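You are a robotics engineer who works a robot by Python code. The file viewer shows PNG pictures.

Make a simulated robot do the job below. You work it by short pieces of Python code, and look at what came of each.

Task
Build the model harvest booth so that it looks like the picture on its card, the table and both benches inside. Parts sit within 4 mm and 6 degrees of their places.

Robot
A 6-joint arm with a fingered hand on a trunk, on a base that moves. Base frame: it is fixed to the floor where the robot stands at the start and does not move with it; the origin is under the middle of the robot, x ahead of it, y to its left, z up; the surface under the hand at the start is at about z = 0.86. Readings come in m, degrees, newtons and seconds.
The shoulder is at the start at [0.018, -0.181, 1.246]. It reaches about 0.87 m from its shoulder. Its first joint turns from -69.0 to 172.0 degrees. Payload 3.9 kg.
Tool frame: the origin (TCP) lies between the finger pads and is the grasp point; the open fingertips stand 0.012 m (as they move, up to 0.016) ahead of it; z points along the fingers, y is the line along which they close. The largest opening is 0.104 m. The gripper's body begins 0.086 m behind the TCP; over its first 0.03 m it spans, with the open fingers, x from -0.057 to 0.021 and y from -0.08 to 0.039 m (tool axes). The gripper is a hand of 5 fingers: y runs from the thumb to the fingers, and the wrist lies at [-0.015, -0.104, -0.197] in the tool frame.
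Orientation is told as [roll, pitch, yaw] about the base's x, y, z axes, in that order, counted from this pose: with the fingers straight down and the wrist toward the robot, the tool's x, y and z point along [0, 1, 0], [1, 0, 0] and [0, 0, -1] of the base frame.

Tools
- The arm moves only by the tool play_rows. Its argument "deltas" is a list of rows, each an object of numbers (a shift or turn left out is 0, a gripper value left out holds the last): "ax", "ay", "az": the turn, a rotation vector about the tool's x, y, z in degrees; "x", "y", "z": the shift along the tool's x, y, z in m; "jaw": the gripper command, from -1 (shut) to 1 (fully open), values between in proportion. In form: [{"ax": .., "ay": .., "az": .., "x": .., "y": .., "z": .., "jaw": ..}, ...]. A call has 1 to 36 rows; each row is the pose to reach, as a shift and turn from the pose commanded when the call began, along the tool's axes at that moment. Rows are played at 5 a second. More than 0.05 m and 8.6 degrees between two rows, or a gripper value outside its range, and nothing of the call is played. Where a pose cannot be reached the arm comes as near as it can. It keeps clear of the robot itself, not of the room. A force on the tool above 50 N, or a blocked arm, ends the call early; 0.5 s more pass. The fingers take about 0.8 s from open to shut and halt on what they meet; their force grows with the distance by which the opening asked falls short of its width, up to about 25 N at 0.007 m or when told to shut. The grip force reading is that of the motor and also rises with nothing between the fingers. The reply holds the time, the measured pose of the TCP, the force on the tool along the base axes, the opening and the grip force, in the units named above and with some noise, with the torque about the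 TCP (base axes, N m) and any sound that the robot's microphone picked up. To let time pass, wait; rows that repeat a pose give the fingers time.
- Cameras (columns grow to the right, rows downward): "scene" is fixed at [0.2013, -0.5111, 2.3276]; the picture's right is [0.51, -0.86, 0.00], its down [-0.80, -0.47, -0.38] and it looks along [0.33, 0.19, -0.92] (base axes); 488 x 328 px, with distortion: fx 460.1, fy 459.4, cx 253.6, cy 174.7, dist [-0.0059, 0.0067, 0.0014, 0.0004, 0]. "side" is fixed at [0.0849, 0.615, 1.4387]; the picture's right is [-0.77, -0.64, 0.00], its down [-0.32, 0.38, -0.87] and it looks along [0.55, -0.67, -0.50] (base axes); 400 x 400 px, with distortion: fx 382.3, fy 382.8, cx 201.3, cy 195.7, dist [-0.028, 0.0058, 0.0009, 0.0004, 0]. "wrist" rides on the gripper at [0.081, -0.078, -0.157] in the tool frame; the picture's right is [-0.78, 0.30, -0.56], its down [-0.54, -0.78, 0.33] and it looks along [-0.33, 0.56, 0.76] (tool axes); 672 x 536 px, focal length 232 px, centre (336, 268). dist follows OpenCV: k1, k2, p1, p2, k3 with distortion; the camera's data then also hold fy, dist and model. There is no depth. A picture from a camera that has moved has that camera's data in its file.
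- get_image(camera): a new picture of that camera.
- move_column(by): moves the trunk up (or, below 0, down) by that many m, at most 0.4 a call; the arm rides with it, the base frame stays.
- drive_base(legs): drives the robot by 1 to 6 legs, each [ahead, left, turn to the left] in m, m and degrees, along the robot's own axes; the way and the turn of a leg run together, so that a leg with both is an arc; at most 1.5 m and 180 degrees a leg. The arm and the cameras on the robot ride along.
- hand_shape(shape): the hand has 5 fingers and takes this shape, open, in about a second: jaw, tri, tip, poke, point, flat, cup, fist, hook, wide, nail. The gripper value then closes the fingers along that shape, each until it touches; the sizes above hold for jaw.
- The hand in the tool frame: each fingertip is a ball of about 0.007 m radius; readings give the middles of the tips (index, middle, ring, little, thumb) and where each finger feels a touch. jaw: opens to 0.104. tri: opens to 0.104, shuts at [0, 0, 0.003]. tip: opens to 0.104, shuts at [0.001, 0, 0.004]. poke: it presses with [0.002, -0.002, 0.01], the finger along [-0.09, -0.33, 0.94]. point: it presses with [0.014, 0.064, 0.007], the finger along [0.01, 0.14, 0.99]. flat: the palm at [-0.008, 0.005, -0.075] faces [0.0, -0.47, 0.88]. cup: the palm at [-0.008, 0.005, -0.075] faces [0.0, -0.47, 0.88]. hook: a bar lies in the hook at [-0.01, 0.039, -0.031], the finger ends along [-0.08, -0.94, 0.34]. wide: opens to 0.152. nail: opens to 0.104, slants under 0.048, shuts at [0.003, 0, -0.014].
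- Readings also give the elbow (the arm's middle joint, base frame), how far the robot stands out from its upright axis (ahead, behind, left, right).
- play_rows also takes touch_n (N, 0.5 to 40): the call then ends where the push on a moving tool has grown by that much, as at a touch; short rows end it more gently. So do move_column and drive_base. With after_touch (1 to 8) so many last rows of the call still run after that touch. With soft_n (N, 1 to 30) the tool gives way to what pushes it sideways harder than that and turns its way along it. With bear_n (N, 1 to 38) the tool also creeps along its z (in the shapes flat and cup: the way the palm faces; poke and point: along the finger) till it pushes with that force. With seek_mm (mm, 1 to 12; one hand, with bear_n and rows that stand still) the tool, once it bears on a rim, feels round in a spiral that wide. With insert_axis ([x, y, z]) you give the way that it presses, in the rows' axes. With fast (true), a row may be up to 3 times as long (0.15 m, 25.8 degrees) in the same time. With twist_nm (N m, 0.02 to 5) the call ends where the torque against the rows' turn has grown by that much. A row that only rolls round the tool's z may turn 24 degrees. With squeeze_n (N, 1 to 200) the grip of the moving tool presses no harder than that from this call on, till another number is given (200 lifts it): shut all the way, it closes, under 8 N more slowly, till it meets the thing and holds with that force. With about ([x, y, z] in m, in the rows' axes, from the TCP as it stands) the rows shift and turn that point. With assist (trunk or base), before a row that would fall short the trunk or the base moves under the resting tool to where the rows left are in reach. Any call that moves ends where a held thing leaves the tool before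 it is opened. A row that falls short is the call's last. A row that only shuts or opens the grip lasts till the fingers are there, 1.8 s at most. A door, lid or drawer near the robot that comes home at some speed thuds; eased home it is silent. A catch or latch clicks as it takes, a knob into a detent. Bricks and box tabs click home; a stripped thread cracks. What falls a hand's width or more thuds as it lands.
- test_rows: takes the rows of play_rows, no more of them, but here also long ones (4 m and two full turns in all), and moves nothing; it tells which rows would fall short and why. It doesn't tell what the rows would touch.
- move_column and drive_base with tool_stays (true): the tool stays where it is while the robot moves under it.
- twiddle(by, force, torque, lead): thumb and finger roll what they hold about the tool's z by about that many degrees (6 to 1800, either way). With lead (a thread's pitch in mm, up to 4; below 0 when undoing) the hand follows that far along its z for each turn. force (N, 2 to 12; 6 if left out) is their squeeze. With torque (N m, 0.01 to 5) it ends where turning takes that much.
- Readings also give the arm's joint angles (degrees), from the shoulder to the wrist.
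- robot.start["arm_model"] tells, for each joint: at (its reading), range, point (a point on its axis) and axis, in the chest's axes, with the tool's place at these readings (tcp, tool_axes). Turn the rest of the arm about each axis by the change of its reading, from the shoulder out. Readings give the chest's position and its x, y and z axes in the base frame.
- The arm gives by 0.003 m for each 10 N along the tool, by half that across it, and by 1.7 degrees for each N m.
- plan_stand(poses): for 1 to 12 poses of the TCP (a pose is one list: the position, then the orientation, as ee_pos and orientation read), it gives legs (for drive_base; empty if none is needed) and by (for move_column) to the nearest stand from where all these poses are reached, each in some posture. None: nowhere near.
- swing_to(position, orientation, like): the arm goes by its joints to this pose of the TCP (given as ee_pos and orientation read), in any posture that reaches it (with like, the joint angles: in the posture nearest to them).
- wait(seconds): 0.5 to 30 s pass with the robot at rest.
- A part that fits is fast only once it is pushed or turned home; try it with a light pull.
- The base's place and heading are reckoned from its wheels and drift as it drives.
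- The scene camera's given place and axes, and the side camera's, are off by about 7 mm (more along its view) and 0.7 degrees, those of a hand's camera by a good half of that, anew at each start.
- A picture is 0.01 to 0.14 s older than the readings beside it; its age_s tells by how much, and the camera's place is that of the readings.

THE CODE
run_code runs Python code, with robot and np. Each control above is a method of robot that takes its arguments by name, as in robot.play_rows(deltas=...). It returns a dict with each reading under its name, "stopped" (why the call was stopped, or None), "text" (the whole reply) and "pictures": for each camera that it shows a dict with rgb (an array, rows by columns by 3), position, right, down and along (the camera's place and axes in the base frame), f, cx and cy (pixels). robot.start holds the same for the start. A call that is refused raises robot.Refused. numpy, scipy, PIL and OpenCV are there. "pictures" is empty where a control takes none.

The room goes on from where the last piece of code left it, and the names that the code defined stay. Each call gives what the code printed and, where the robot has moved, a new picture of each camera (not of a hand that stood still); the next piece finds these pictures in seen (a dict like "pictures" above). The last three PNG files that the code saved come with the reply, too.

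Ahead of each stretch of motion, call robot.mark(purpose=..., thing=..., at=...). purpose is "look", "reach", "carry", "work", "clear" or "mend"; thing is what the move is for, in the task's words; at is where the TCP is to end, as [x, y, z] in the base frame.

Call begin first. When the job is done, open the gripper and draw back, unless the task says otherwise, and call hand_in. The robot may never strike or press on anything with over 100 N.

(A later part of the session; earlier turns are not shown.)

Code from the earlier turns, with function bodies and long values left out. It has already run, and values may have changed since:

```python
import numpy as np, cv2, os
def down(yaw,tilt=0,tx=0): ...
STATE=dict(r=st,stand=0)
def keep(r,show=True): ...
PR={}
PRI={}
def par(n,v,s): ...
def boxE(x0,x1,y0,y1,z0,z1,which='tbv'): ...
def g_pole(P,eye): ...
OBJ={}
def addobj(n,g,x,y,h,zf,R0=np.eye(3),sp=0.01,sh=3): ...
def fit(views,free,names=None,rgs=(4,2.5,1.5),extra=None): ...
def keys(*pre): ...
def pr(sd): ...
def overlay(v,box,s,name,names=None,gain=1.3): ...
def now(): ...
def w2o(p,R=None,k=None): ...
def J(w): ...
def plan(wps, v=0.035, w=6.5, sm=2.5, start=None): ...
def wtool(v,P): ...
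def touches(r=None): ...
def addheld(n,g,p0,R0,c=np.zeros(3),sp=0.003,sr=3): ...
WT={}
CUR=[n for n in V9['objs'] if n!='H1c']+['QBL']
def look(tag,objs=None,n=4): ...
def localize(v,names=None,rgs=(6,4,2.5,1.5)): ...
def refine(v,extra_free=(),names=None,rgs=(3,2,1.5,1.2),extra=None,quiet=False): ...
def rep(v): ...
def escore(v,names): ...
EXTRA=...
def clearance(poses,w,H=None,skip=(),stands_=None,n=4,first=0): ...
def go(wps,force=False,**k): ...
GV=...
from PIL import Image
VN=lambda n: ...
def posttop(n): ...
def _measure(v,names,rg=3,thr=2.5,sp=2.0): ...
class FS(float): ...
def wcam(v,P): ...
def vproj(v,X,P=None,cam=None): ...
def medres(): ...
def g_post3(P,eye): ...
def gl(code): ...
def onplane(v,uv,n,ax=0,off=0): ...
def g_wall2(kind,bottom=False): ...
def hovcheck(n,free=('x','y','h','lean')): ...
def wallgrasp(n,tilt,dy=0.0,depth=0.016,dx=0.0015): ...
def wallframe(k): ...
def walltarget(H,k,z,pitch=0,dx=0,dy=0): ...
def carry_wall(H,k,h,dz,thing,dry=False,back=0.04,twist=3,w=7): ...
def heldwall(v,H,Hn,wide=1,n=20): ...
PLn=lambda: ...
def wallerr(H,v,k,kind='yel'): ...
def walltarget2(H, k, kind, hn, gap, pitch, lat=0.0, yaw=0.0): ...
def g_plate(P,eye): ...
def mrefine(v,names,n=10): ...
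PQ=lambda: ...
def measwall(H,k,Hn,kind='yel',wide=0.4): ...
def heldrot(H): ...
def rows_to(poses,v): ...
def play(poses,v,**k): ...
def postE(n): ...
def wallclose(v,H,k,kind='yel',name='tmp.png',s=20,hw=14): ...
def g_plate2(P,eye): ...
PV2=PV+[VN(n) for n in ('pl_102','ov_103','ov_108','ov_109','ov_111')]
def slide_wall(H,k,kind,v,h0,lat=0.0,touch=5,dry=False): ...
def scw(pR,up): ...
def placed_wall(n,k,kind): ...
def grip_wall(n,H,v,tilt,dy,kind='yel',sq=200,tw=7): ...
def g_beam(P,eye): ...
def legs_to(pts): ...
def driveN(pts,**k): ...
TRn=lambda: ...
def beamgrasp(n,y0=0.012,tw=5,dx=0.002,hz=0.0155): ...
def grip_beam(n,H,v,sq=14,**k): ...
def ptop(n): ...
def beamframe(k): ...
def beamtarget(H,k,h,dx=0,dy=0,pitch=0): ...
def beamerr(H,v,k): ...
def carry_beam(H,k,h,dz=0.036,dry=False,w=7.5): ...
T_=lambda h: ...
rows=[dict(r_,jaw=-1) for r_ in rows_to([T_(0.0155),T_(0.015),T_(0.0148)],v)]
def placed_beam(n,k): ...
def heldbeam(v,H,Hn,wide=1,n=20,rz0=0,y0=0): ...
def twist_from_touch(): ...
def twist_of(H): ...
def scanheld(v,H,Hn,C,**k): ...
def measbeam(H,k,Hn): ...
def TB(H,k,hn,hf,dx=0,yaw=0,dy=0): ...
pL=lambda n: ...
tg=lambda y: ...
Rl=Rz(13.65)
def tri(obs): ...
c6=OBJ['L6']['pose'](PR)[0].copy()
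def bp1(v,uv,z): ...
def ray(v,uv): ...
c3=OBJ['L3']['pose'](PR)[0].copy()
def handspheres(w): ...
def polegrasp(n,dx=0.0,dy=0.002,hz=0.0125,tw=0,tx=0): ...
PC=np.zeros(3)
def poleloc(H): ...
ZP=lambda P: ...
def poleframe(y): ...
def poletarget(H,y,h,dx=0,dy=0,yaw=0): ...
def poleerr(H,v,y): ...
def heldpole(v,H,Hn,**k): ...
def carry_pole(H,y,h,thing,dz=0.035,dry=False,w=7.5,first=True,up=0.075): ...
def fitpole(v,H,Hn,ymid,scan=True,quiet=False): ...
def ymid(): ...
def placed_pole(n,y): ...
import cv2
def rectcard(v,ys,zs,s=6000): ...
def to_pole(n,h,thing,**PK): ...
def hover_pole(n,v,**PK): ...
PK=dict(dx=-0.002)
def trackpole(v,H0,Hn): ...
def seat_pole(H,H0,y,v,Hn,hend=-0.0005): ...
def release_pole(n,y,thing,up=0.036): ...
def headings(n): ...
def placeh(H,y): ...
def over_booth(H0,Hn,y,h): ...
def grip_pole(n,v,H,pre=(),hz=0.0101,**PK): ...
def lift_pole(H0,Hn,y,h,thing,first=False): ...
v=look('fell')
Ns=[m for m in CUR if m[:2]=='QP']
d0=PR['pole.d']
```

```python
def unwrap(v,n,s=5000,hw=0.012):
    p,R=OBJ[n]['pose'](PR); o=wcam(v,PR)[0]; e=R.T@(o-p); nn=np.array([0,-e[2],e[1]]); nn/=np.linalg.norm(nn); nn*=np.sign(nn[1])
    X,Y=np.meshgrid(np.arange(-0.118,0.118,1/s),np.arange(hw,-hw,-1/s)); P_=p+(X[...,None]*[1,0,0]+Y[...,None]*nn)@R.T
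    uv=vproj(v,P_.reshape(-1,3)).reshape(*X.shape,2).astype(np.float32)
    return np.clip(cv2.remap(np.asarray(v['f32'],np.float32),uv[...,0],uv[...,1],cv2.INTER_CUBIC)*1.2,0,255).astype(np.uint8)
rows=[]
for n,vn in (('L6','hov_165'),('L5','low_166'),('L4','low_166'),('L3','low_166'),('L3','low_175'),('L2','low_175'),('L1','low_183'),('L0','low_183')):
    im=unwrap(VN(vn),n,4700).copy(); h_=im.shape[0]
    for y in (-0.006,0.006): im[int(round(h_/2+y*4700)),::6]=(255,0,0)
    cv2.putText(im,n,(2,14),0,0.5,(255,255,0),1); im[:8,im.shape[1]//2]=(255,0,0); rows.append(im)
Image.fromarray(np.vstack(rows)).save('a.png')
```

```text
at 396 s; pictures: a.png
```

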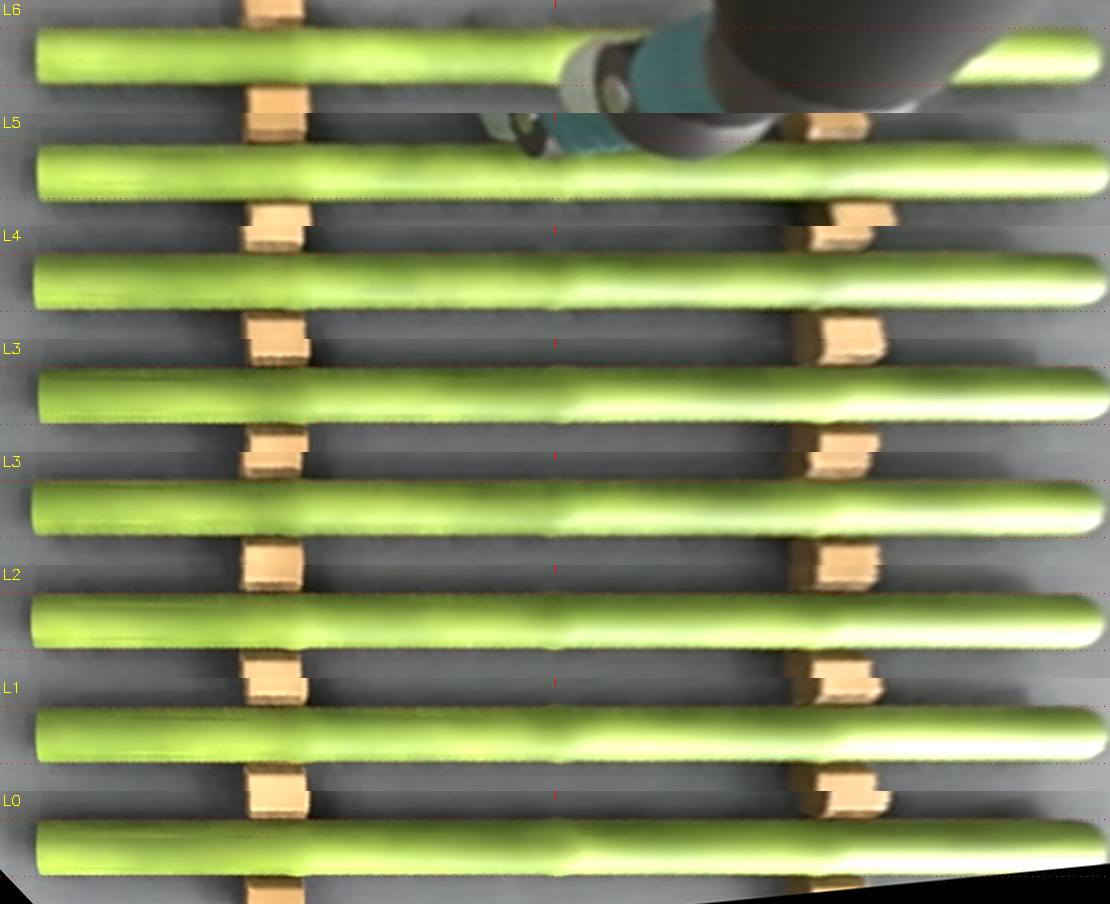

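```python
def polepinch(n,dx=0.0,dy=0.002,dz=0.0025):
    p,R=OBJ[n]['pose'](PR); Q=OBJ['plate']['pose'](PR)[1]; g=p+Q@[dx,dy,dz]; return w2o(g,down(PR['plate.h']+90))
g,gR=polepinch('QP2',dx=-0.001)
p0,R0=w2o(*wtool(v,PR)); print((R0.T@(g-p0)*1e3).round(1))
wps=[(g+[0,0,0.022],gR,0.008),(g,gR,0.005)]
st_,out=plan(wps,sm=1.2,start=(p0,R0)); clearance(out,0.018)
robot.mark(purpose='mend',thing='third green pole',at=g.tolist())
r=go(wps,sm=1.2,view=v,touch_n=2.5,jaw=[(0,J(0.018)),(2,J(0.018))],pre=[dict(jaw=J(0.018))]); print(touches(),(np.array(r['fingertips'])[[0,1,4]]*1e3).round(1).tolist())
v=look('low'); mrefine(v,[m for m in PQ() if m[:2]!='QP'],n=5); p,R=wtool(v,PR); print('pole in tool',(R.T@(OBJ['QP2']['pose'](PR)[0]-p)*1e3).round(1))
overlay(v,(160,210,440,420),4,'a.png',names=['QP0','QP1','QP2','QMF','QMB'],gain=1.3)
```

```text
[-1.5  0.9 40.3]
   clear: hand-QP1 1mm@7, hand-QP2 3mm@6, hand-QP0 27mm@7, hand-QMB 31mm@7
rows 8 err 0.0001 sv 0.058 margin 20 maxdq 1 elbowz 1.166 W1z 1.249 qend [ 28.  48.  78.  78. -93. -60.]
  t 399.2 stop:  F [1.0, 0.9, 1.4] w 0.0188 gf 0.0 miss [1.2 0.4 0.8] [ 0.02 -0.02  0.12] []
[None, None, None, None, [0.0002, -0.0274, -0.0028]] [[9.3, 15.8, 4.6], [-9.0, 16.5, 4.2], [0.1, -15.4, 2.6]]
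low_191 dp [-0.9  1.1 -0.8] dr [-0.44  0.05 -0.29]
   res QBR:74/0.43 QFL:4/0.53 QFR:15/0.52 QB1:70/0.36 QB2:52/0.61 QTB:49/0.48 QWR:196/0.62 QWL:167/0.58 QWB:61/0.20 QMB:171/0.36 QMF:515/0.35
pole in tool [-0.8 -3.5  2.5]
at 399 s; pictures: scene, wrist, side, a.png
```

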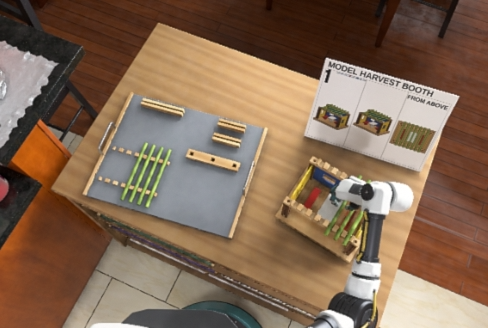

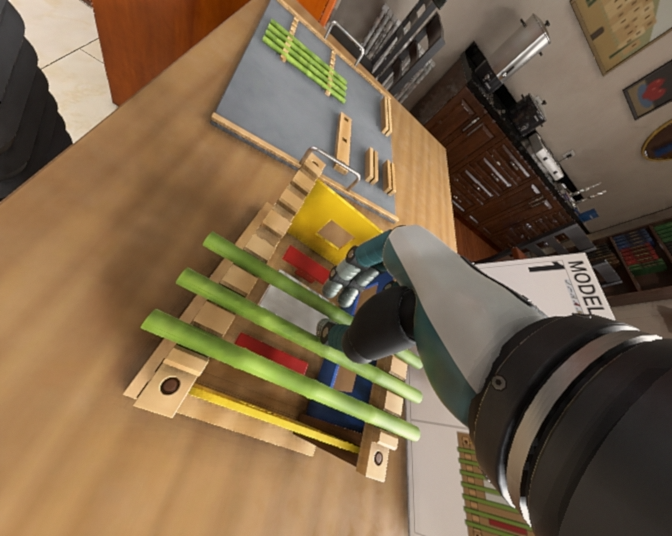

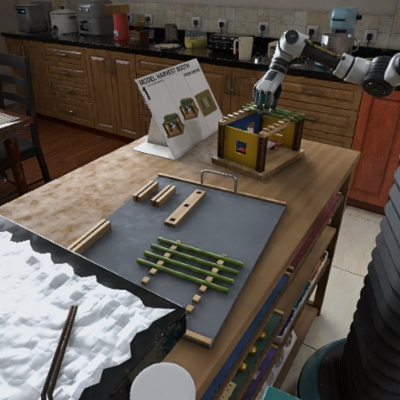

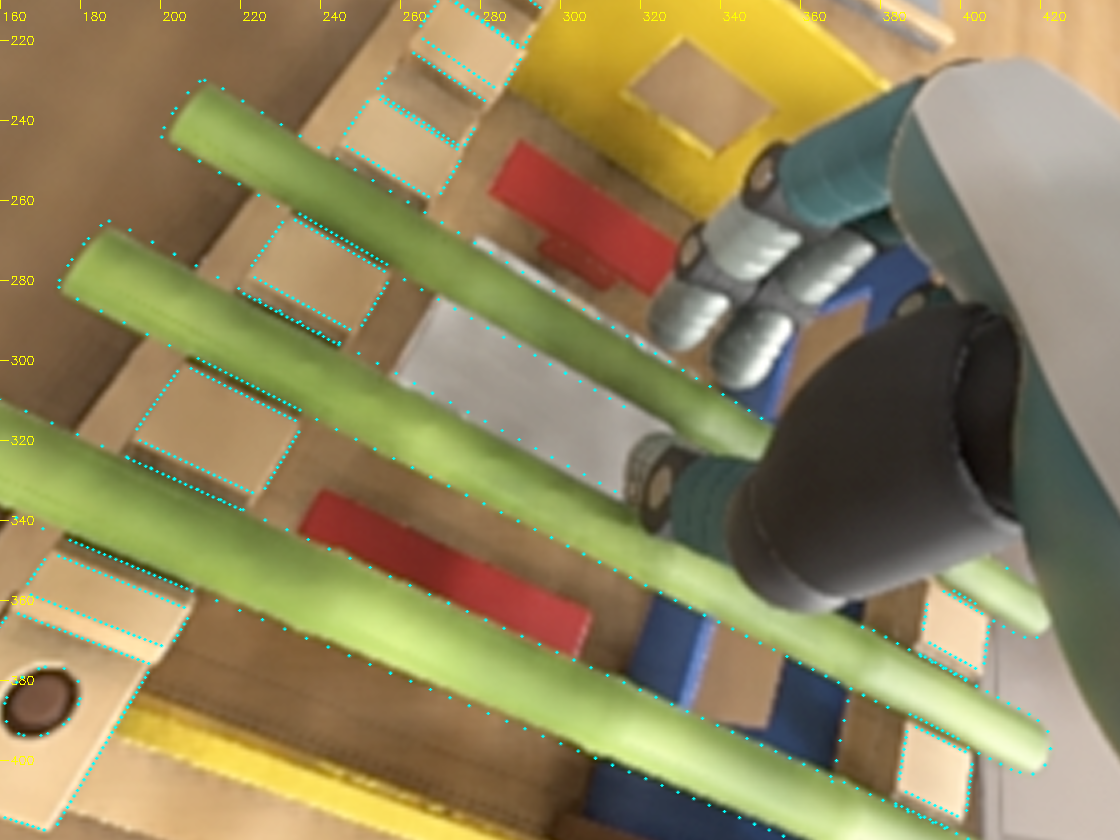

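```python
def polealong(v,Ns=None,show=True):
    Ns=Ns or [m for m in CUR if m[:2]=='QP']; sv={k:PR[k] for k in keys(v['nz'])}; sp={k:PRI[k] for k in keys(v['nz'])}; d0=PR['pole.d']; PR['pole.d']=0.0118
    for a in 'xyz': PRI[v['nz']+'.r'+a]=(0,0.4); PRI[v['nz']+'.'+a]=(PR[v['nz']+'.'+a],0.003)
    fit([v],keys(v['nz']),names=['QMF','QMB','QWR','QWL'],rgs=(3,2,1.5,1.2)); 
    sd=fit([v],keys(*Ns),names=Ns,rgs=(4,3,2,1.5)); rep(v)
    for m in Ns: print('  ',m,'along %.1f±%.1f side %.1f up %.1f yaw %.1f'%(PR[m+'.x']*1e3,sd[m+'.x']*1e3,PR[m+'.y']*1e3,PR[m+'.z']*1e3,PR[m+'.rz']))
    if show:
        rows=[]
        for m in Ns:
            im=unwrap(v,m,4700).copy(); h_=im.shape[0]
            for x in (-0.11,0.11): im[::4,int(round((0.118+x-PR[m+'.x'])*4700))]=(255,0,0)
            cv2.putText(im,m,(60,14),0,0.5,(255,255,0),1); rows.append(im)
        Image.fromarray(np.vstack(rows)).save('b.png')
    PR['pole.d']=d0; PRI.update(sp)
polealong(VN('fell_190'),show=False); polealong(v); overlay(v,(120,210,440,480),3.5,'a.png',names=['QP0','QP1','QP2','QMF','QMB'],gain=1.3)
p,R=wtool(v,PR); print('pole in tool',(R.T@(OBJ['QP2']['pose'](PR)[0]-p)*1e3).round(1))
```

```text
res plate:117/0.44 tray:291/0.86 QBR:58/0.74 QFL:14/0.66 QFR:11/1.03 QB1:69/0.30 QB2:49/0.29 QTB:113/0.60 QWB:66/0.59 QMF:445/0.37 QMB:131/0.27 QWR:215/0.37 QWL:143/0.21 QP0:118/0.45 QP1:114/0.38 QP2:79/0.47
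   QP0 along 0.7±0.5 side -0.1 up 0.1 yaw -0.0
   QP1 along -0.1±0.6 side -0.1 up 0.1 yaw 0.0
   QP2 along -2.8±0.7 side -0.4 up -0.1 yaw -0.0
   res QBR:74/1.11 QFL:4/0.39 QFR:15/0.90 QB1:70/0.71 QB2:52/0.98 QTB:49/0.80 QWB:61/0.42 QMF:532/0.33 QMB:169/0.34 QWR:203/0.59 QWL:164/0.38 QP0:118/0.37 QP1:102/0.49 QP2:69/0.83
   QP0 along 0.9±0.4 side -0.2 up 0.1 yaw 0.2
   QP1 along -0.1±0.5 side -0.8 up -0.2 yaw 0.3
   QP2 along -2.5±0.6 side -0.2 up -0.1 yaw 0.2
pole in tool [-1.2 -3.4  2.5]
at 399 s; pictures: b.png, a.png
```

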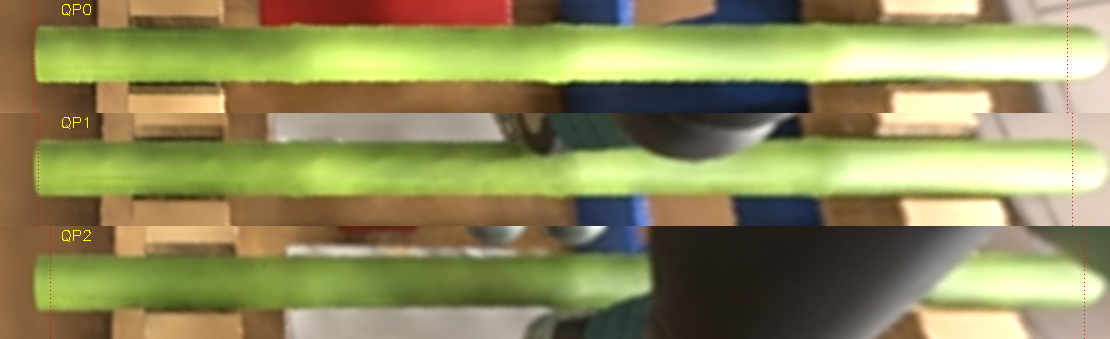

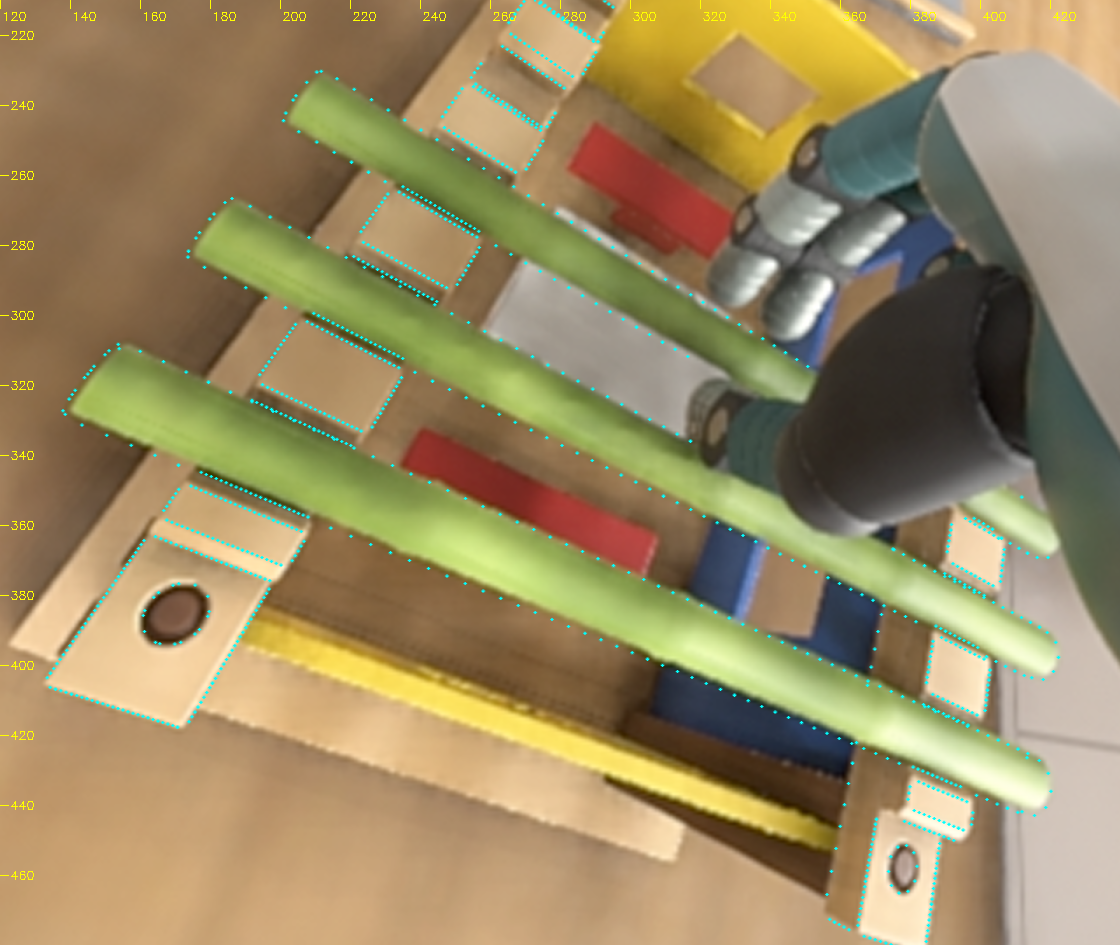

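```python
c=dict(y=-0.0015,jaw=-1)
r=keep(robot.play_rows(deltas=[c,c,dict(c,x=-0.0015,z=-0.0004),dict(c,x=-0.0028,z=-0.0004)],squeeze_n=5),False); STATE['pred']=None
print(r['clock'],r['stopped'],'w',r['gripper_width'],'gf',r['grasp_force'],r['ft_force'],touches()); print((np.array(r['fingertips'])[[0,1,4]]*1e3).round(1).tolist())
v=look('slid'); mrefine(v,[m for m in PQ() if m[:2]!='QP'],n=4); PR['QP2.x']=0; polealong(v); p,R=wtool(v,PR); print('pole in tool',(R.T@(OBJ['QP2']['pose'](PR)[0]-p)*1e3).round(1))
```

```text
400.5 None w 0.0088 gf 4.5 [-1.0, 0.2, 0.3] [[0.008, 0.0061, 0.0022], [-0.0091, 0.0058, 0.0015], None, None, [0.0003, -0.006, 0.0016]]
[[8.9, 10.7, 3.9], [-8.0, 10.9, 4.6], [0.0, -11.9, 3.5]]
slid_192 dp [-1.5  0.8 -0.3] dr [-0.05 -0.04 -0.01]
   res QBR:77/0.33 QFL:2/0.32 QFR:5/0.92 QB1:78/0.28 QB2:49/0.26 QTB:35/0.72 QWR:217/0.80 QWL:165/0.37 QWB:57/0.21 QMB:163/0.43 QMF:519/0.41
   res QBR:77/0.98 QFL:2/0.33 QFR:5/1.36 QB1:78/0.59 QB2:49/0.70 QTB:35/0.77 QWB:57/0.48 QMF:534/0.41 QMB:165/0.29 QWR:229/0.21 QWL:164/0.40 QP0:119/0.46 QP1:103/0.47 QP2:59/0.39
   QP0 along 1.2±0.4 side -0.3 up 0.1 yaw 0.1
   QP1 along 0.1±0.5 side -1.1 up -0.3 yaw 0.2
   QP2 along -0.4±0.6 side -0.5 up -0.3 yaw 0.1
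pole in tool [-1.2 -1.4  2.7]
at 401 s; pictures: scene, wrist, side, b.png
```

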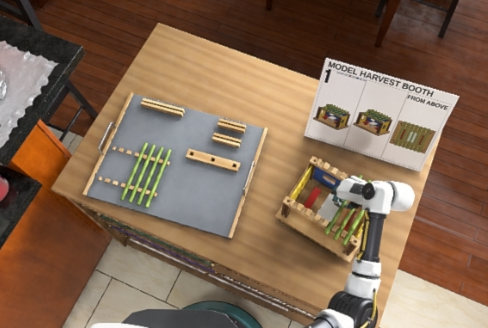

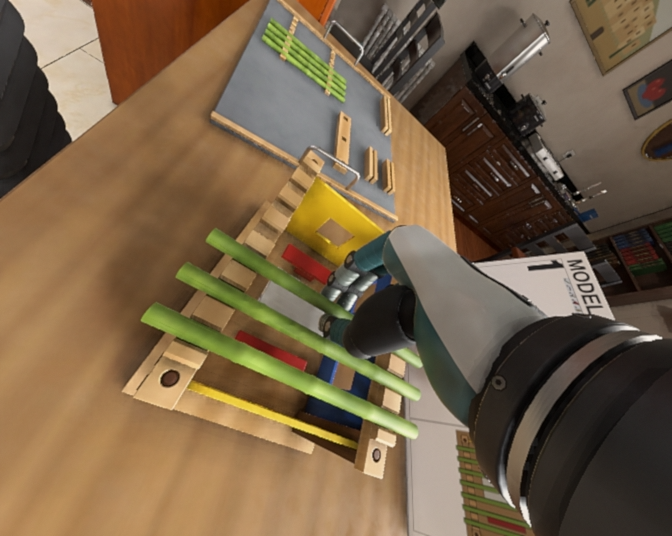

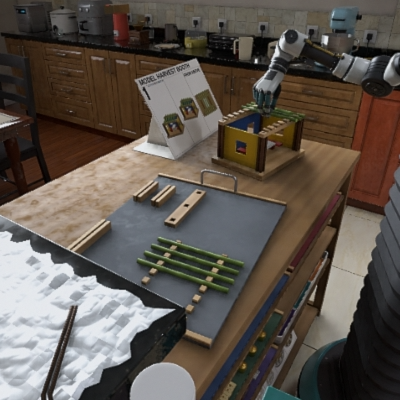

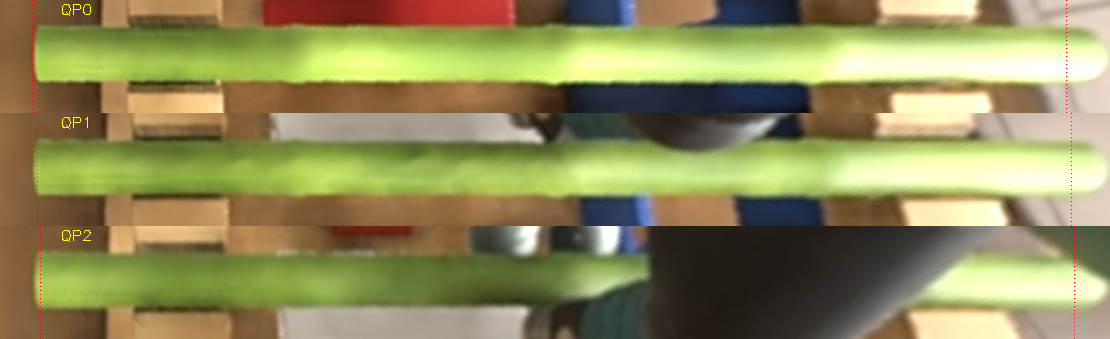

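```python
def release_deep(thing,purpose='clear',up=0.041):
    p0,R0=now(); robot.mark(purpose=purpose,thing=thing,at=(p0+[0,0,up]).tolist())
    rows=[dict(jaw=J(0.015),y=0.0012),dict(y=0.0017,z=-0.0012),dict(y=0.0015,z=-0.005),dict(y=0.001,z=-0.014),dict(y=0.001,z=-0.03),dict(y=0.001,z=-up)]
    r=keep(robot.play_rows(deltas=rows),False); STATE['pred']=None; print(r['clock'],r['stopped'],r['gripper_width'],r['ft_force'],touches(),(np.array(r['fingertips'])[[0,1,4]]*1e3).round(1).tolist())
    v=look('rel'); mrefine(v,[m for m in PQ() if m[:2]!='QP'],n=5); polealong(v); PV2.append(v)
    overlay(v,(60,150,460,500),2.8,'a.png',names=[m for m in CUR if m[:2] in('QP','QM')],gain=1.3); return v
v=release_deep('third green pole'); headings('L3')
# height of the tray blocks
print([(np.round((tri([('low_151',a),('grip_176',b)])-c6)@Rl*1e3,1)) for a,b in (((146,351),(268.5,264)),((165,332),(290,259.5)))])
```

```text
402.2 None 0.0142 [-0.6, 0.0, 0.2] [None, None, None, None, None] [[9.2, 14.5, 3.7], [-8.5, 14.2, 4.1], [0.2, -14.7, 2.4]]
rel_193 dp [-0.4 -0.6 -0.1] dr [-0.14 -0.11 -0.07]
   res QBR:58/0.36 QFL:3/0.09 QFR:10/0.86 QB1:71/0.23 QB2:50/0.22 QTB:114/0.58 QWR:217/0.34 QWL:150/0.19 QWB:84/0.51 QMB:129/0.25 QMF:442/0.41
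   res QBR:58/0.64 QFL:3/0.08 QFR:10/1.16 QB1:71/0.38 QB2:50/0.41 QTB:114/0.51 QWB:84/0.48 QMF:445/0.34 QMB:129/0.21 QWR:217/0.19 QWL:152/0.28 QP0:119/0.71 QP1:114/0.40 QP2:69/0.67
   QP0 along 0.8±0.6 side -0.3 up 0.0 yaw 0.1
   QP1 along -0.2±0.7 side 0.2 up 0.1 yaw 0.1
   QP2 along 0.3±0.7 side -0.3 up -0.1 yaw 0.1
L3 [(48, None), (52, None), (56, None), (60, None), (64, (0.037, 24)), (68, (0.054, 28)), (72, (0.066, 32)), (76, (0.074, 37)), (80, (0.079, 42)), (84, (0.081, 47)), (88, (0.08, 53)), (92, (0.077, 56))]
[array([ -0.2,  13.4, -85.4]), array([ 12.7,   8.1, -35.1])]
at 402 s; pictures: scene, wrist, side, b.png, a.png
```

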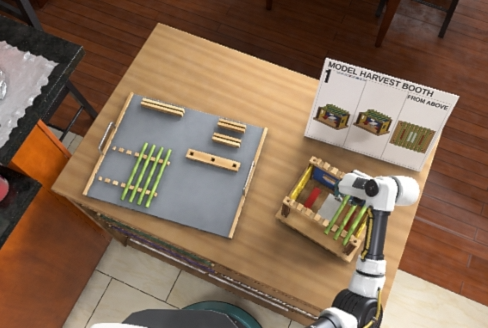

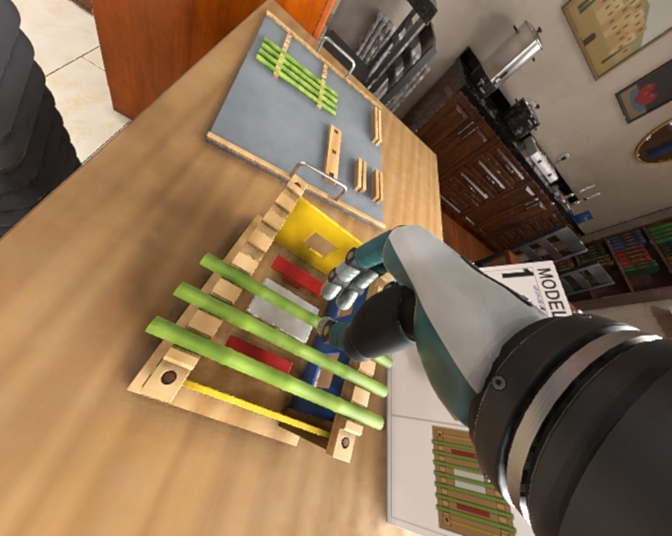

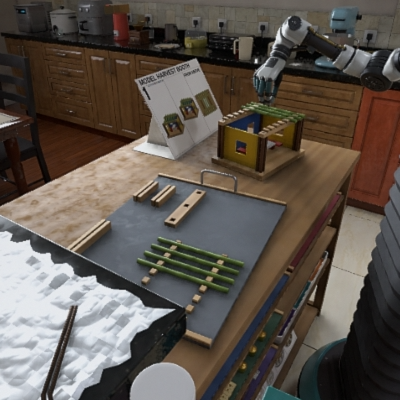

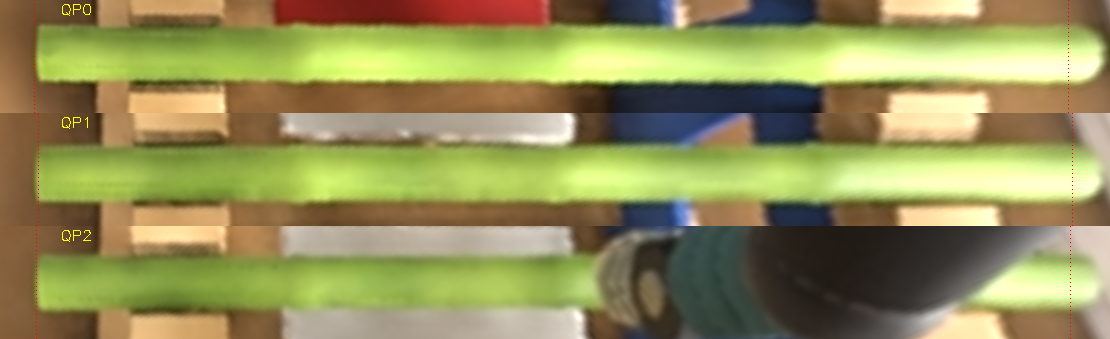

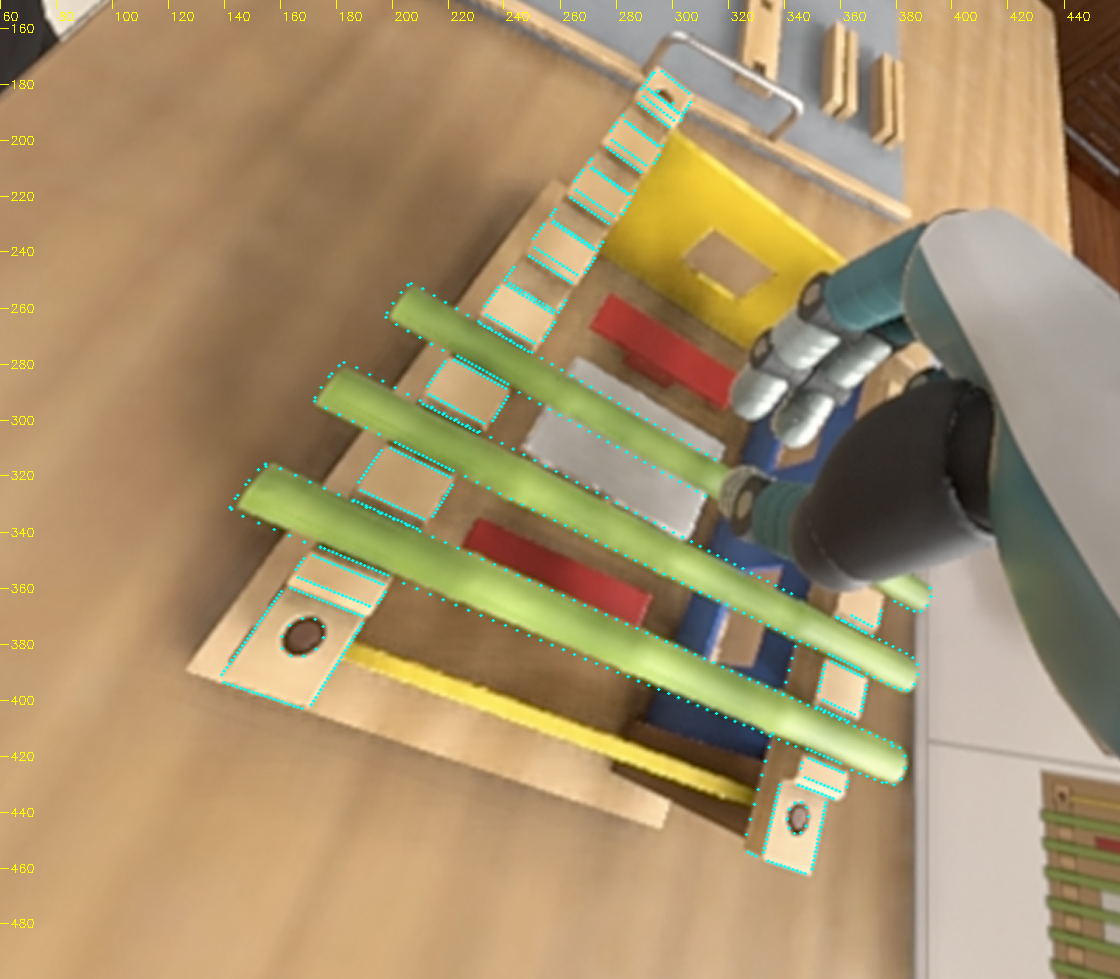

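```python
par('blk.t',0.007,0.003); par('blk.w',0.012,0.003); par('blk.l',0.012,0.002); par('blk.s',0.06,0.002)
def g_blk(P,eye):
    t,w,l,s=P['blk.t'],P['blk.w']/2,P['blk.l']/2,P['blk.s']; E=[];B=[]
    for sx in(-1,1):
        for k in range(-3,3):
            y=0.015+0.03*k; E+=boxE(sx*s-l,sx*s+l,y-w,y+w,0,t,'t'); B.append((sx*s-l,sx*s+l,y-w,y+w,0,t))
    return E,B
addobj('LK',g_blk,c3[0],c3[1],13.6,lambda P:P['z.tray'],sp=0.002,sh=0.5)
Vs=[VN(n) for n in ('low_166','low_175','low_183','low_151','hov_150','low_141','st_139','st_127','hov_182','drop_185')]
for x in Vs:
    if 'LK' not in x['objs']: x['objs'].append('LK')
best=None
for t0 in (0.005,0.007,0.009):
  for w0 in (0.012,0.0155):
    PR['blk.t']=t0; PR['blk.w']=w0
    sd=fit(Vs,keys('blk','LK'),names=['LK'],rgs=(2.5,2,1.5)); s_=np.mean([escore(x,['LK']) for x in Vs]); print(round(s_,2),end=' '); pr(sd)
    if best is None or s_>best[0]: best=(s_,{k:PR[k] for k in keys('blk','LK')})
PR.update(best[1]); overlay(VN('low_183'),(110,200,400,536),3.3,'a.png',names=['LK'],gain=1.2)
```

```text
5.21 blk.t 8.03±0.03; blk.w 13.34±0.02; blk.l 12.25±0.02; blk.s 59.96±0.01; LK.x 517.22±0.01; LK.y 159.06±0.01; LK.h 13.70±0.01
5.05 blk.t 7.69±0.04; blk.w 14.98±0.03; blk.l 12.35±0.03; blk.s 59.97±0.01; LK.x 517.44±0.01; LK.y 158.28±0.01; LK.h 13.71±0.01
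5.21 blk.t 8.04±0.03; blk.w 13.34±0.02; blk.l 12.25±0.02; blk.s 59.96±0.01; LK.x 517.22±0.01; LK.y 159.06±0.01; LK.h 13.70±0.01
5.05 blk.t 7.94±0.03; blk.w 14.94±0.03; blk.l 12.26±0.02; blk.s 59.96±0.01; LK.x 517.42±0.01; LK.y 158.28±0.01; LK.h 13.71±0.01
5.21 blk.t 8.04±0.03; blk.w 13.34±0.02; blk.l 12.25±0.02; blk.s 59.96±0.01; LK.x 517.22±0.01; LK.y 159.06±0.01; LK.h 13.70±0.01
5.05 blk.t 7.96±0.03; blk.w 14.93±0.03; blk.l 12.26±0.02; blk.s 59.96±0.01; LK.x 517.41±0.01; LK.y 158.29±0.01; LK.h 13.71±0.01
at 402 s; pictures: a.png
```

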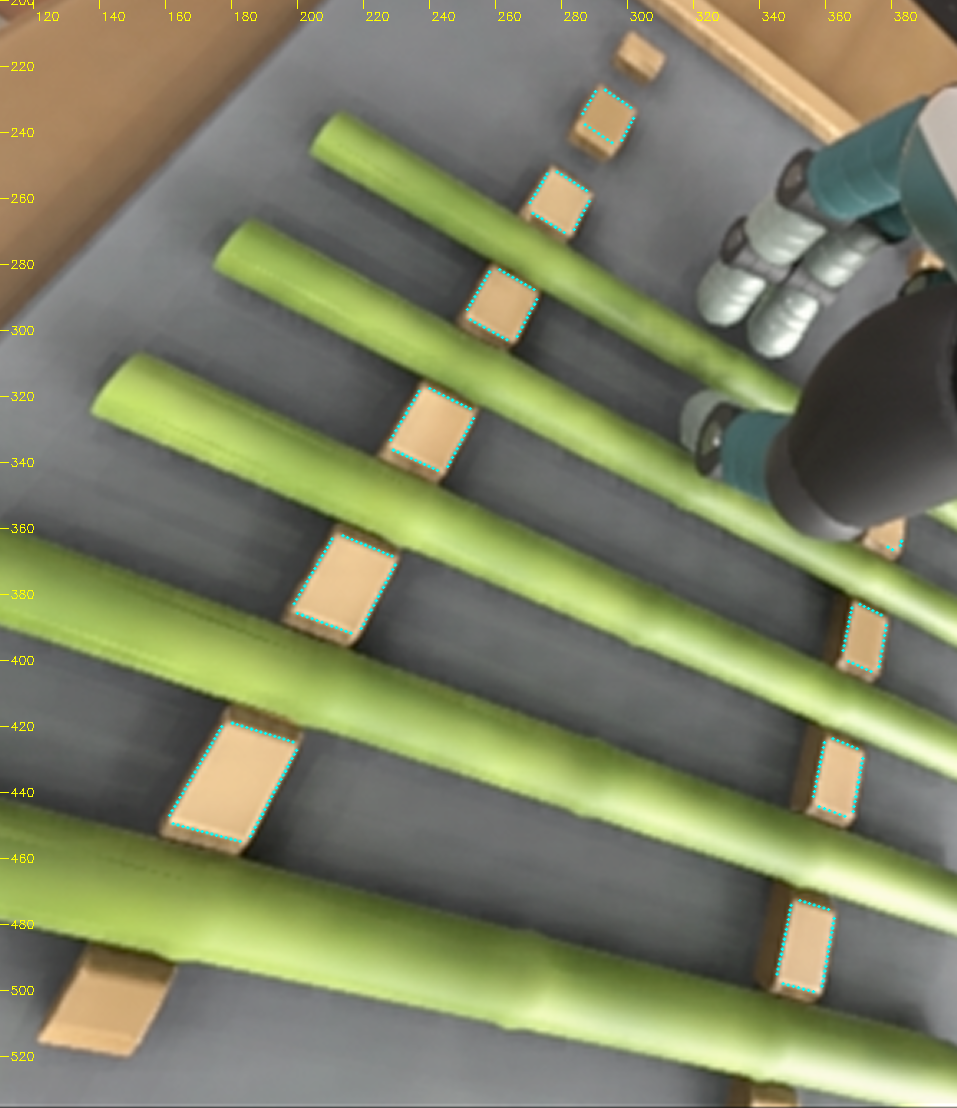

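```python
CUR.append('LK'); EXTRA.pop('blocks',None); WT['LK']=0.7
def hover_pole(n,v,**PK):
    g,gR=polegrasp(n,**PK)
    wps=[(g+[0,0,0.07],gR),(g+[0,0,0.026],gR,0.018)]
    st_,out=plan(wps,w=7.5,start=w2o(*wtool(v,PR))); a=clearance(out,0.019); assert a>0.012
    r=go(wps,w=7.5,view=v,jaw=[(0,J(0.018)),(2,J(0.018))]); assert r['stopped'] is None
    print((np.array(r['fingertips'])[[0,1,4]]*1e3).round(1).tolist())
    v=look('hov'); refine(v,names=TRn(),rgs=(4,3,2,1.5)); GV.append(v); overlay(v,(120,150,560,536),2.5,'a.png')
    g,gR=polegrasp(n,**PK); p,R=w2o(*wtool(v,PR)); e=R.T@(g-p); print('grasp point in tool',(e*1e3).round(1)); assert np.abs(e[:2]).max()<0.004 and abs(e[2]-0.026)<0.003; return v
v=to_pole('L3',73,'fourth green pole',**PK)
v=hover_pole('L3',v,**PK)
HZ=0.0113
v=grip_pole('L3',v,'HS0',hz=HZ,**PK)
```

```text
base gap 0.033   clear: hand-QP2 30mm@1, hand-QP1 31mm@0, hand-QP0 47mm@0, hand-QWL 53mm@6
stopped: None | clock=404.4 ee_pos=[0.6603, -0.0402, 1.061] orient=[0.0, -0.1, 130.2] ft_for=[1.0, -0.2, -0.4] torque=[-0.02, 0.01, 0.02] grippe=0.0142 grasp_=0.1 joint=[30.6, 50.7, 0.0, 81.8, 80.4, -96.2, -55.7] robot=[0.0797, -0.3534, 72.2]
st32.x -3.53±1.22; st32.y 8.32±1.07; st32.h 0.65±0.12; v_st_194.z 0.74±0.38
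   res tray:195/0.34
   clear: hand-L2 20mm@12, hand-L3 20mm@12, hand-tray 27mm@12, hand-tabletop 32mm@12
rows 13 err 0.0000 sv 0.058 margin 19 maxdq 7 elbowz 1.109 W1z 1.127 qend [ 38.  11.  61.  31. -69. -38.]
  t 407.5 stop:  F [0.2, -0.1, 1.9] w 0.0175 gf 0.0 miss [-1.9  0.7 -0.5] [-0.17 -0.07 -0.04] []
[[10.0, 17.0, 3.3], [-9.7, 15.7, 4.3], [-0.2, -16.7, 2.8]]
hov_195 dp [1.6 0.3 0.5] dr [-0.03 -0.04  0.1 ]
   res tray:74/0.17
grasp point in tool [-0.1 -0.9 26. ]
rows 6 err 0.0001 sv 0.069 margin 33 maxdq 2 elbowz 1.108 W1z 1.103 qend [ 38.  10.  56.  31. -65. -41.]
  t 409.1 stop:  F [-0.6, 0.7, -0.1] w 0.0175 gf 0.1 miss [-0.8 -0.7  0.4] [0.27 0.26 0.02] []
[None, None, None, None, [0.003, -0.0254, 0.0042]]
low_196 dp [1.5 0.5 0.2] dr [-0.05 -0.05  0.09]
   res tray:73/0.23
grasp point in tool [ 0.7 -0.4  2.3]
410.2 None w 0.0067 gf 7.2 [0.3, 0.3, 4.1] [[0.0083, 0.0075, 0.0079], [-0.0087, 0.0049, 0.0052], None, None, [0.0011, -0.0082, 0.0074]]
[[9.1, 9.5, 3.5], [-9.5, 11.3, 4.4], [-0.1, -12.2, 2.1]]
grip_197 dp [ 1.4  0.5 -0.2] dr [-0.04 -0.02  0.06]
   res tray:75/0.23
pole in tool [-1.  -1.9  7.2] 0.0 -0.0
at 410 s; pictures: scene, wrist, side, a.png, b.png
```

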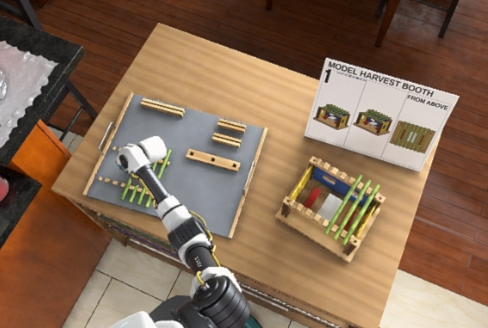

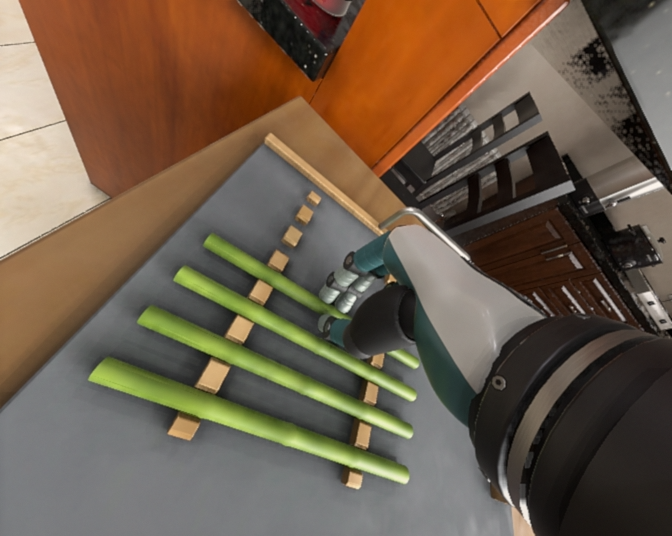

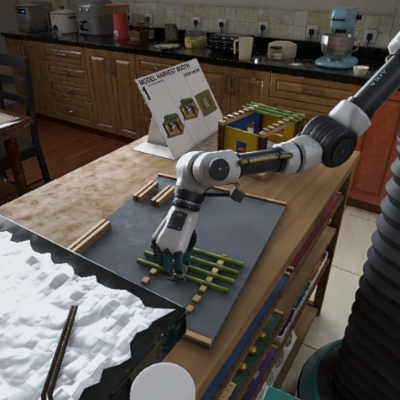

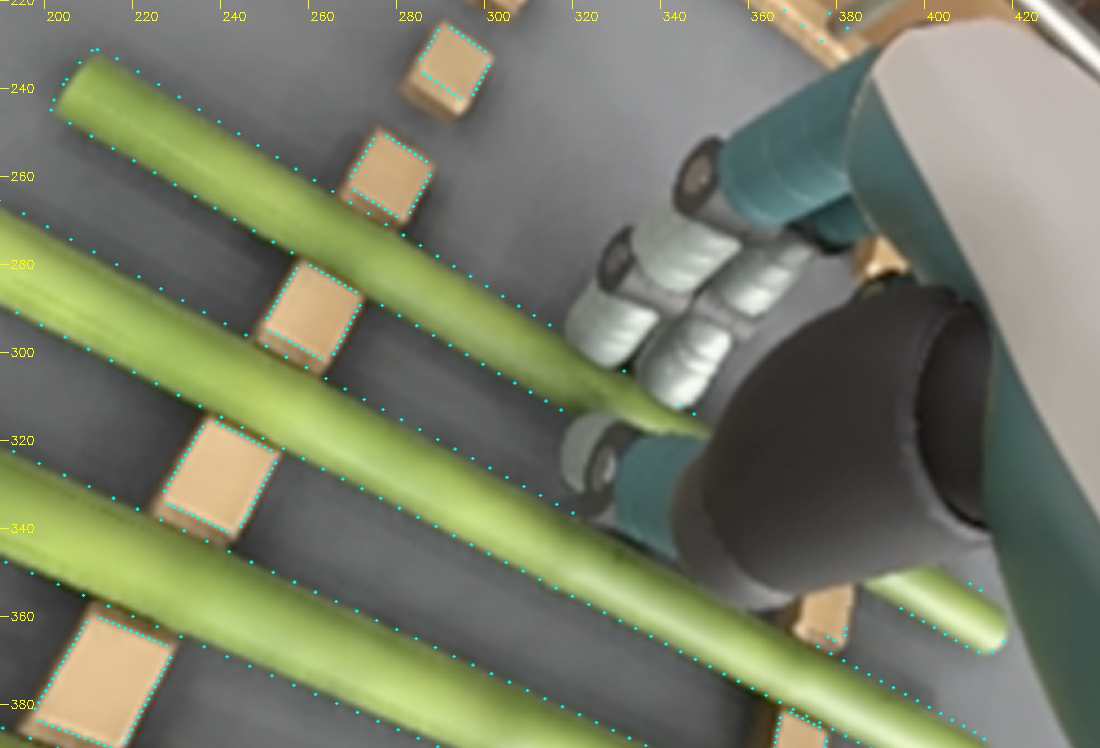

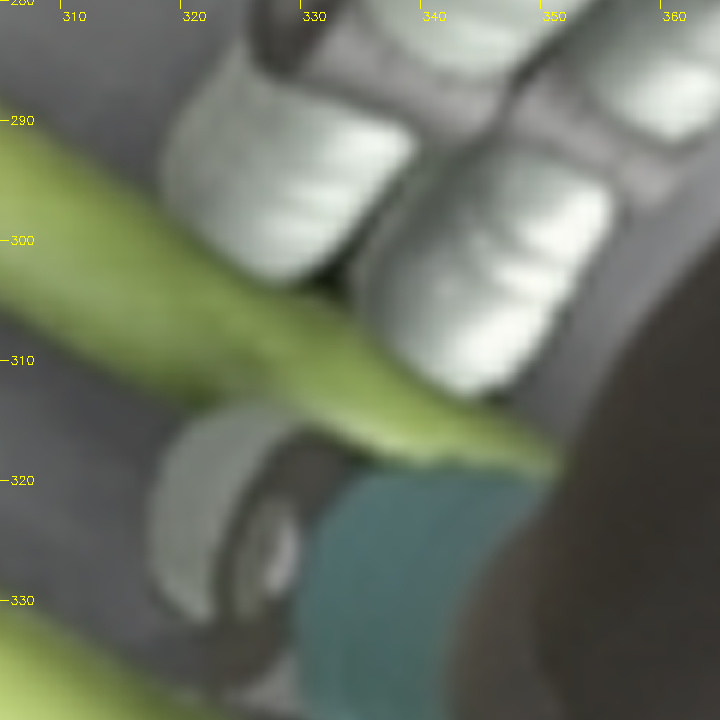

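```python
def onto_blocks(n,H,thing):
    a=poleloc(H)[0]; hz=a[2]+0.0059; d=hz-HZ   # how far the command stands below the tool
    p0,R0=now(); robot.mark(purpose='carry',thing=thing,at=(p0+R0@[0,0.0155,-0.008]).tolist())
    rows=[dict(z=-(d*0.6)),dict(z=-(d+0.0012)),dict(z=-(d+0.006)),dict(z=-(d+0.0105),y=0.001),dict(z=-(d+0.011),y=0.008),dict(z=-(d+0.01),y=0.0148),dict(z=-(d+0.0082),y=0.0155)]
    r=keep(robot.play_rows(deltas=rows),False); STATE['pred']=None; print(r['clock'],r['stopped'],'w',r['gripper_width'],r['ft_force'],touches())
    v=look('blk',CUR+[H]); refine(v,names=TRn()); trackpole(v,H,H+'b'); p,R=OBJ[H+'b']['pose'](PR,v); c=OBJ[n]['pose'](PR)[0]
    e=(p-c)@Rl; d_=R[:,0]@Rl; print('pole from its slot',(e*1e3).round(1),'yaw %.1f'%np.degrees(np.arctan(d_[1]/d_[0]))); return v,r,e
v,r,e=onto_blocks('L3','HS0','fourth green pole')
```

```text
412.0 None w 0.0061 [0.4, -0.9, 1.0] [[0.009, 0.0048, 0.0057], [-0.0095, 0.0054, 0.0055], None, None, [0.0001, -0.0068, 0.0055]]
blk_198 dp [ 2.3 -0.   0.5] dr [-0.03 -0.07  0.07]
   res tray:69/0.13
   blk_198 score 5.35 pole in tool [-1.5 -3.2  7.3] twist -0.89 pitch -0.06 d 11.95 res 0.19 ymid -2.0
pole from its slot [ 1.4 14.1  8.5] yaw 0.9
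at 412 s; pictures: scene, wrist, side, tmp.png
```

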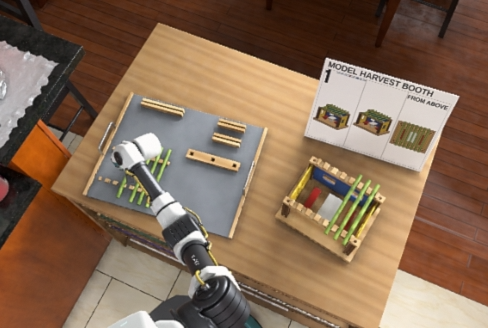

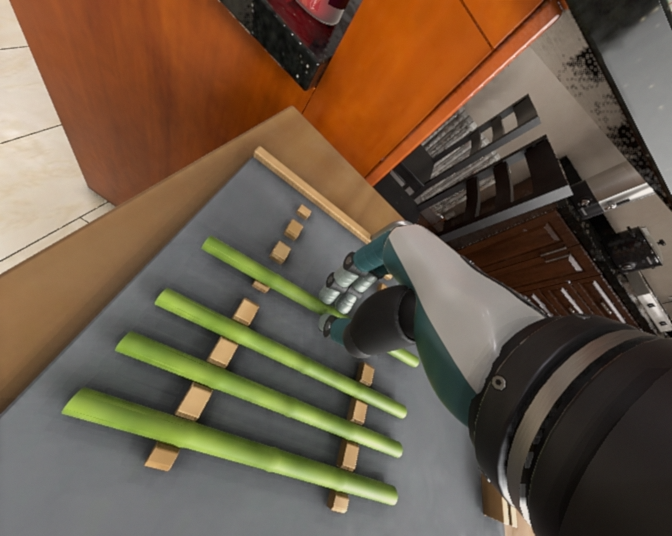

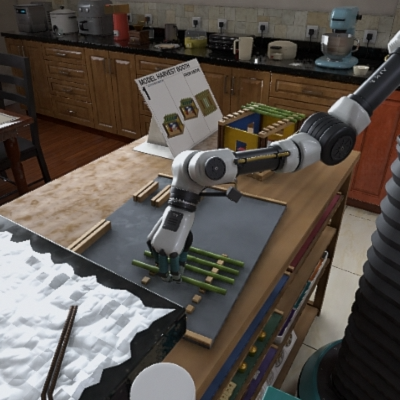

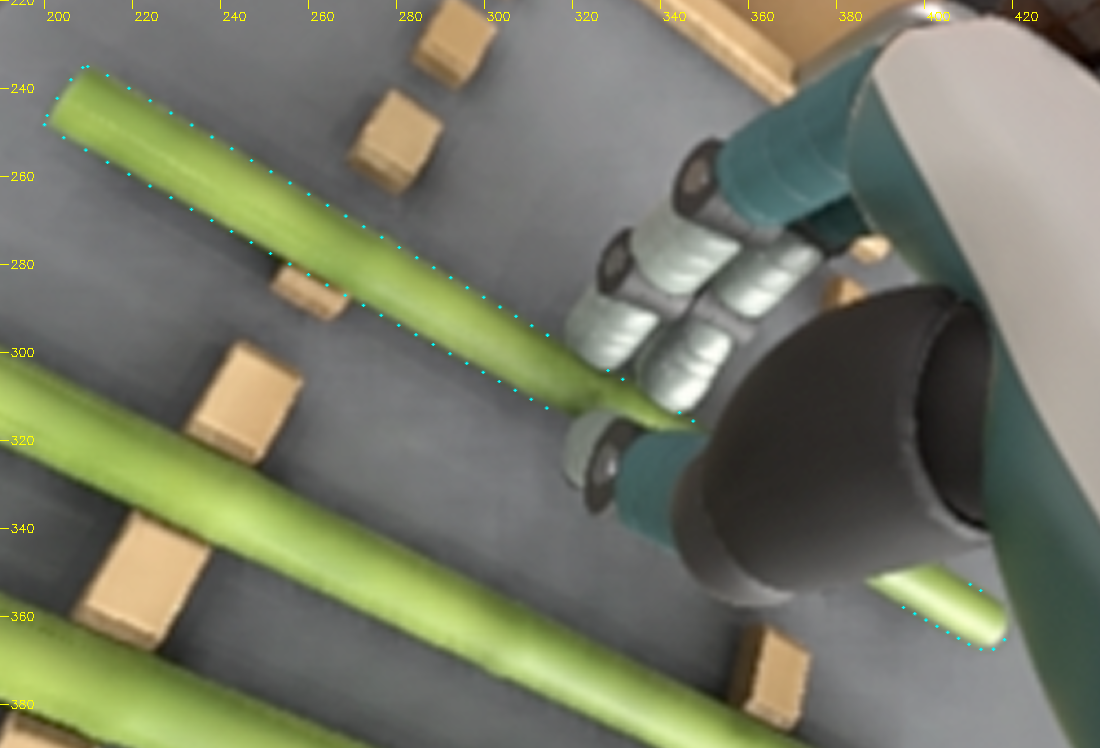

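```python
def regrip(n,H,Hn,e,zt=0.0028):
    a=poleloc(H+'b')[0]; dz=float(e[2]-0.008+a[2]-zt); assert 0.003<dz<0.0075
    y=float(np.clip(a[1]+0.002,-0.0015,0.0015))
    r=keep(robot.play_rows(deltas=[dict(jaw=J(0.016),z=0.0008),dict(z=dz,y=y),dict(z=dz,y=y,jaw=-1),dict(z=dz,y=y,jaw=-1)],squeeze_n=6),False); STATE['pred']=None
    print(r['clock'],r['stopped'],'w',r['gripper_width'],'gf',r['grasp_force'],r['ft_force'],touches()); print((np.array(r['fingertips'])[[0,1,4]]*1e3).round(1).tolist())
    v=look('grip2'); refine(v,names=TRn()); p,R=wtool(v,PR); c=OBJ[n]['pose'](PR)[0]+Rl@[e[0],e[1],0.008]
    addheld(Hn+'t',g_pole,R.T@(c-p),R.T@Rl,PC); trackpole(v,Hn+'t',Hn); return v
v=regrip('L3','HS0','HS1',e); placeh('HS1',0.0)
```

```text
414.1 None w 0.0067 gf 6.0 [0.3, -0.1, 0.7] [[0.0098, 0.0054, 0.0011], [-0.0082, 0.005, 0.0019], None, None, [0.0007, -0.0059, -0.0004]]
[[8.6, 9.1, 5.2], [-8.4, 10.4, 4.7], [0.1, -11.1, 2.2]]
grip2_199 dp [1.5 0.2 0.9] dr [-0.04 -0.01  0.08]
   res tray:69/0.15
   grip2_199 score 5.37 pole in tool [-2.5 -1.3  1.7] twist -1.35 pitch 0.14 d 12.32 res 0.16 ymid -1.7
[(23, (0.068, 13)), (26, (0.066, 15)), (29, (0.063, 19)), (32, (0.056, 25)), (35, (0.047, 32)), (38, (0.034, 42)), (41, None), (44, None)]
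at 414 s; pictures: scene, wrist, side, tmp.png
```

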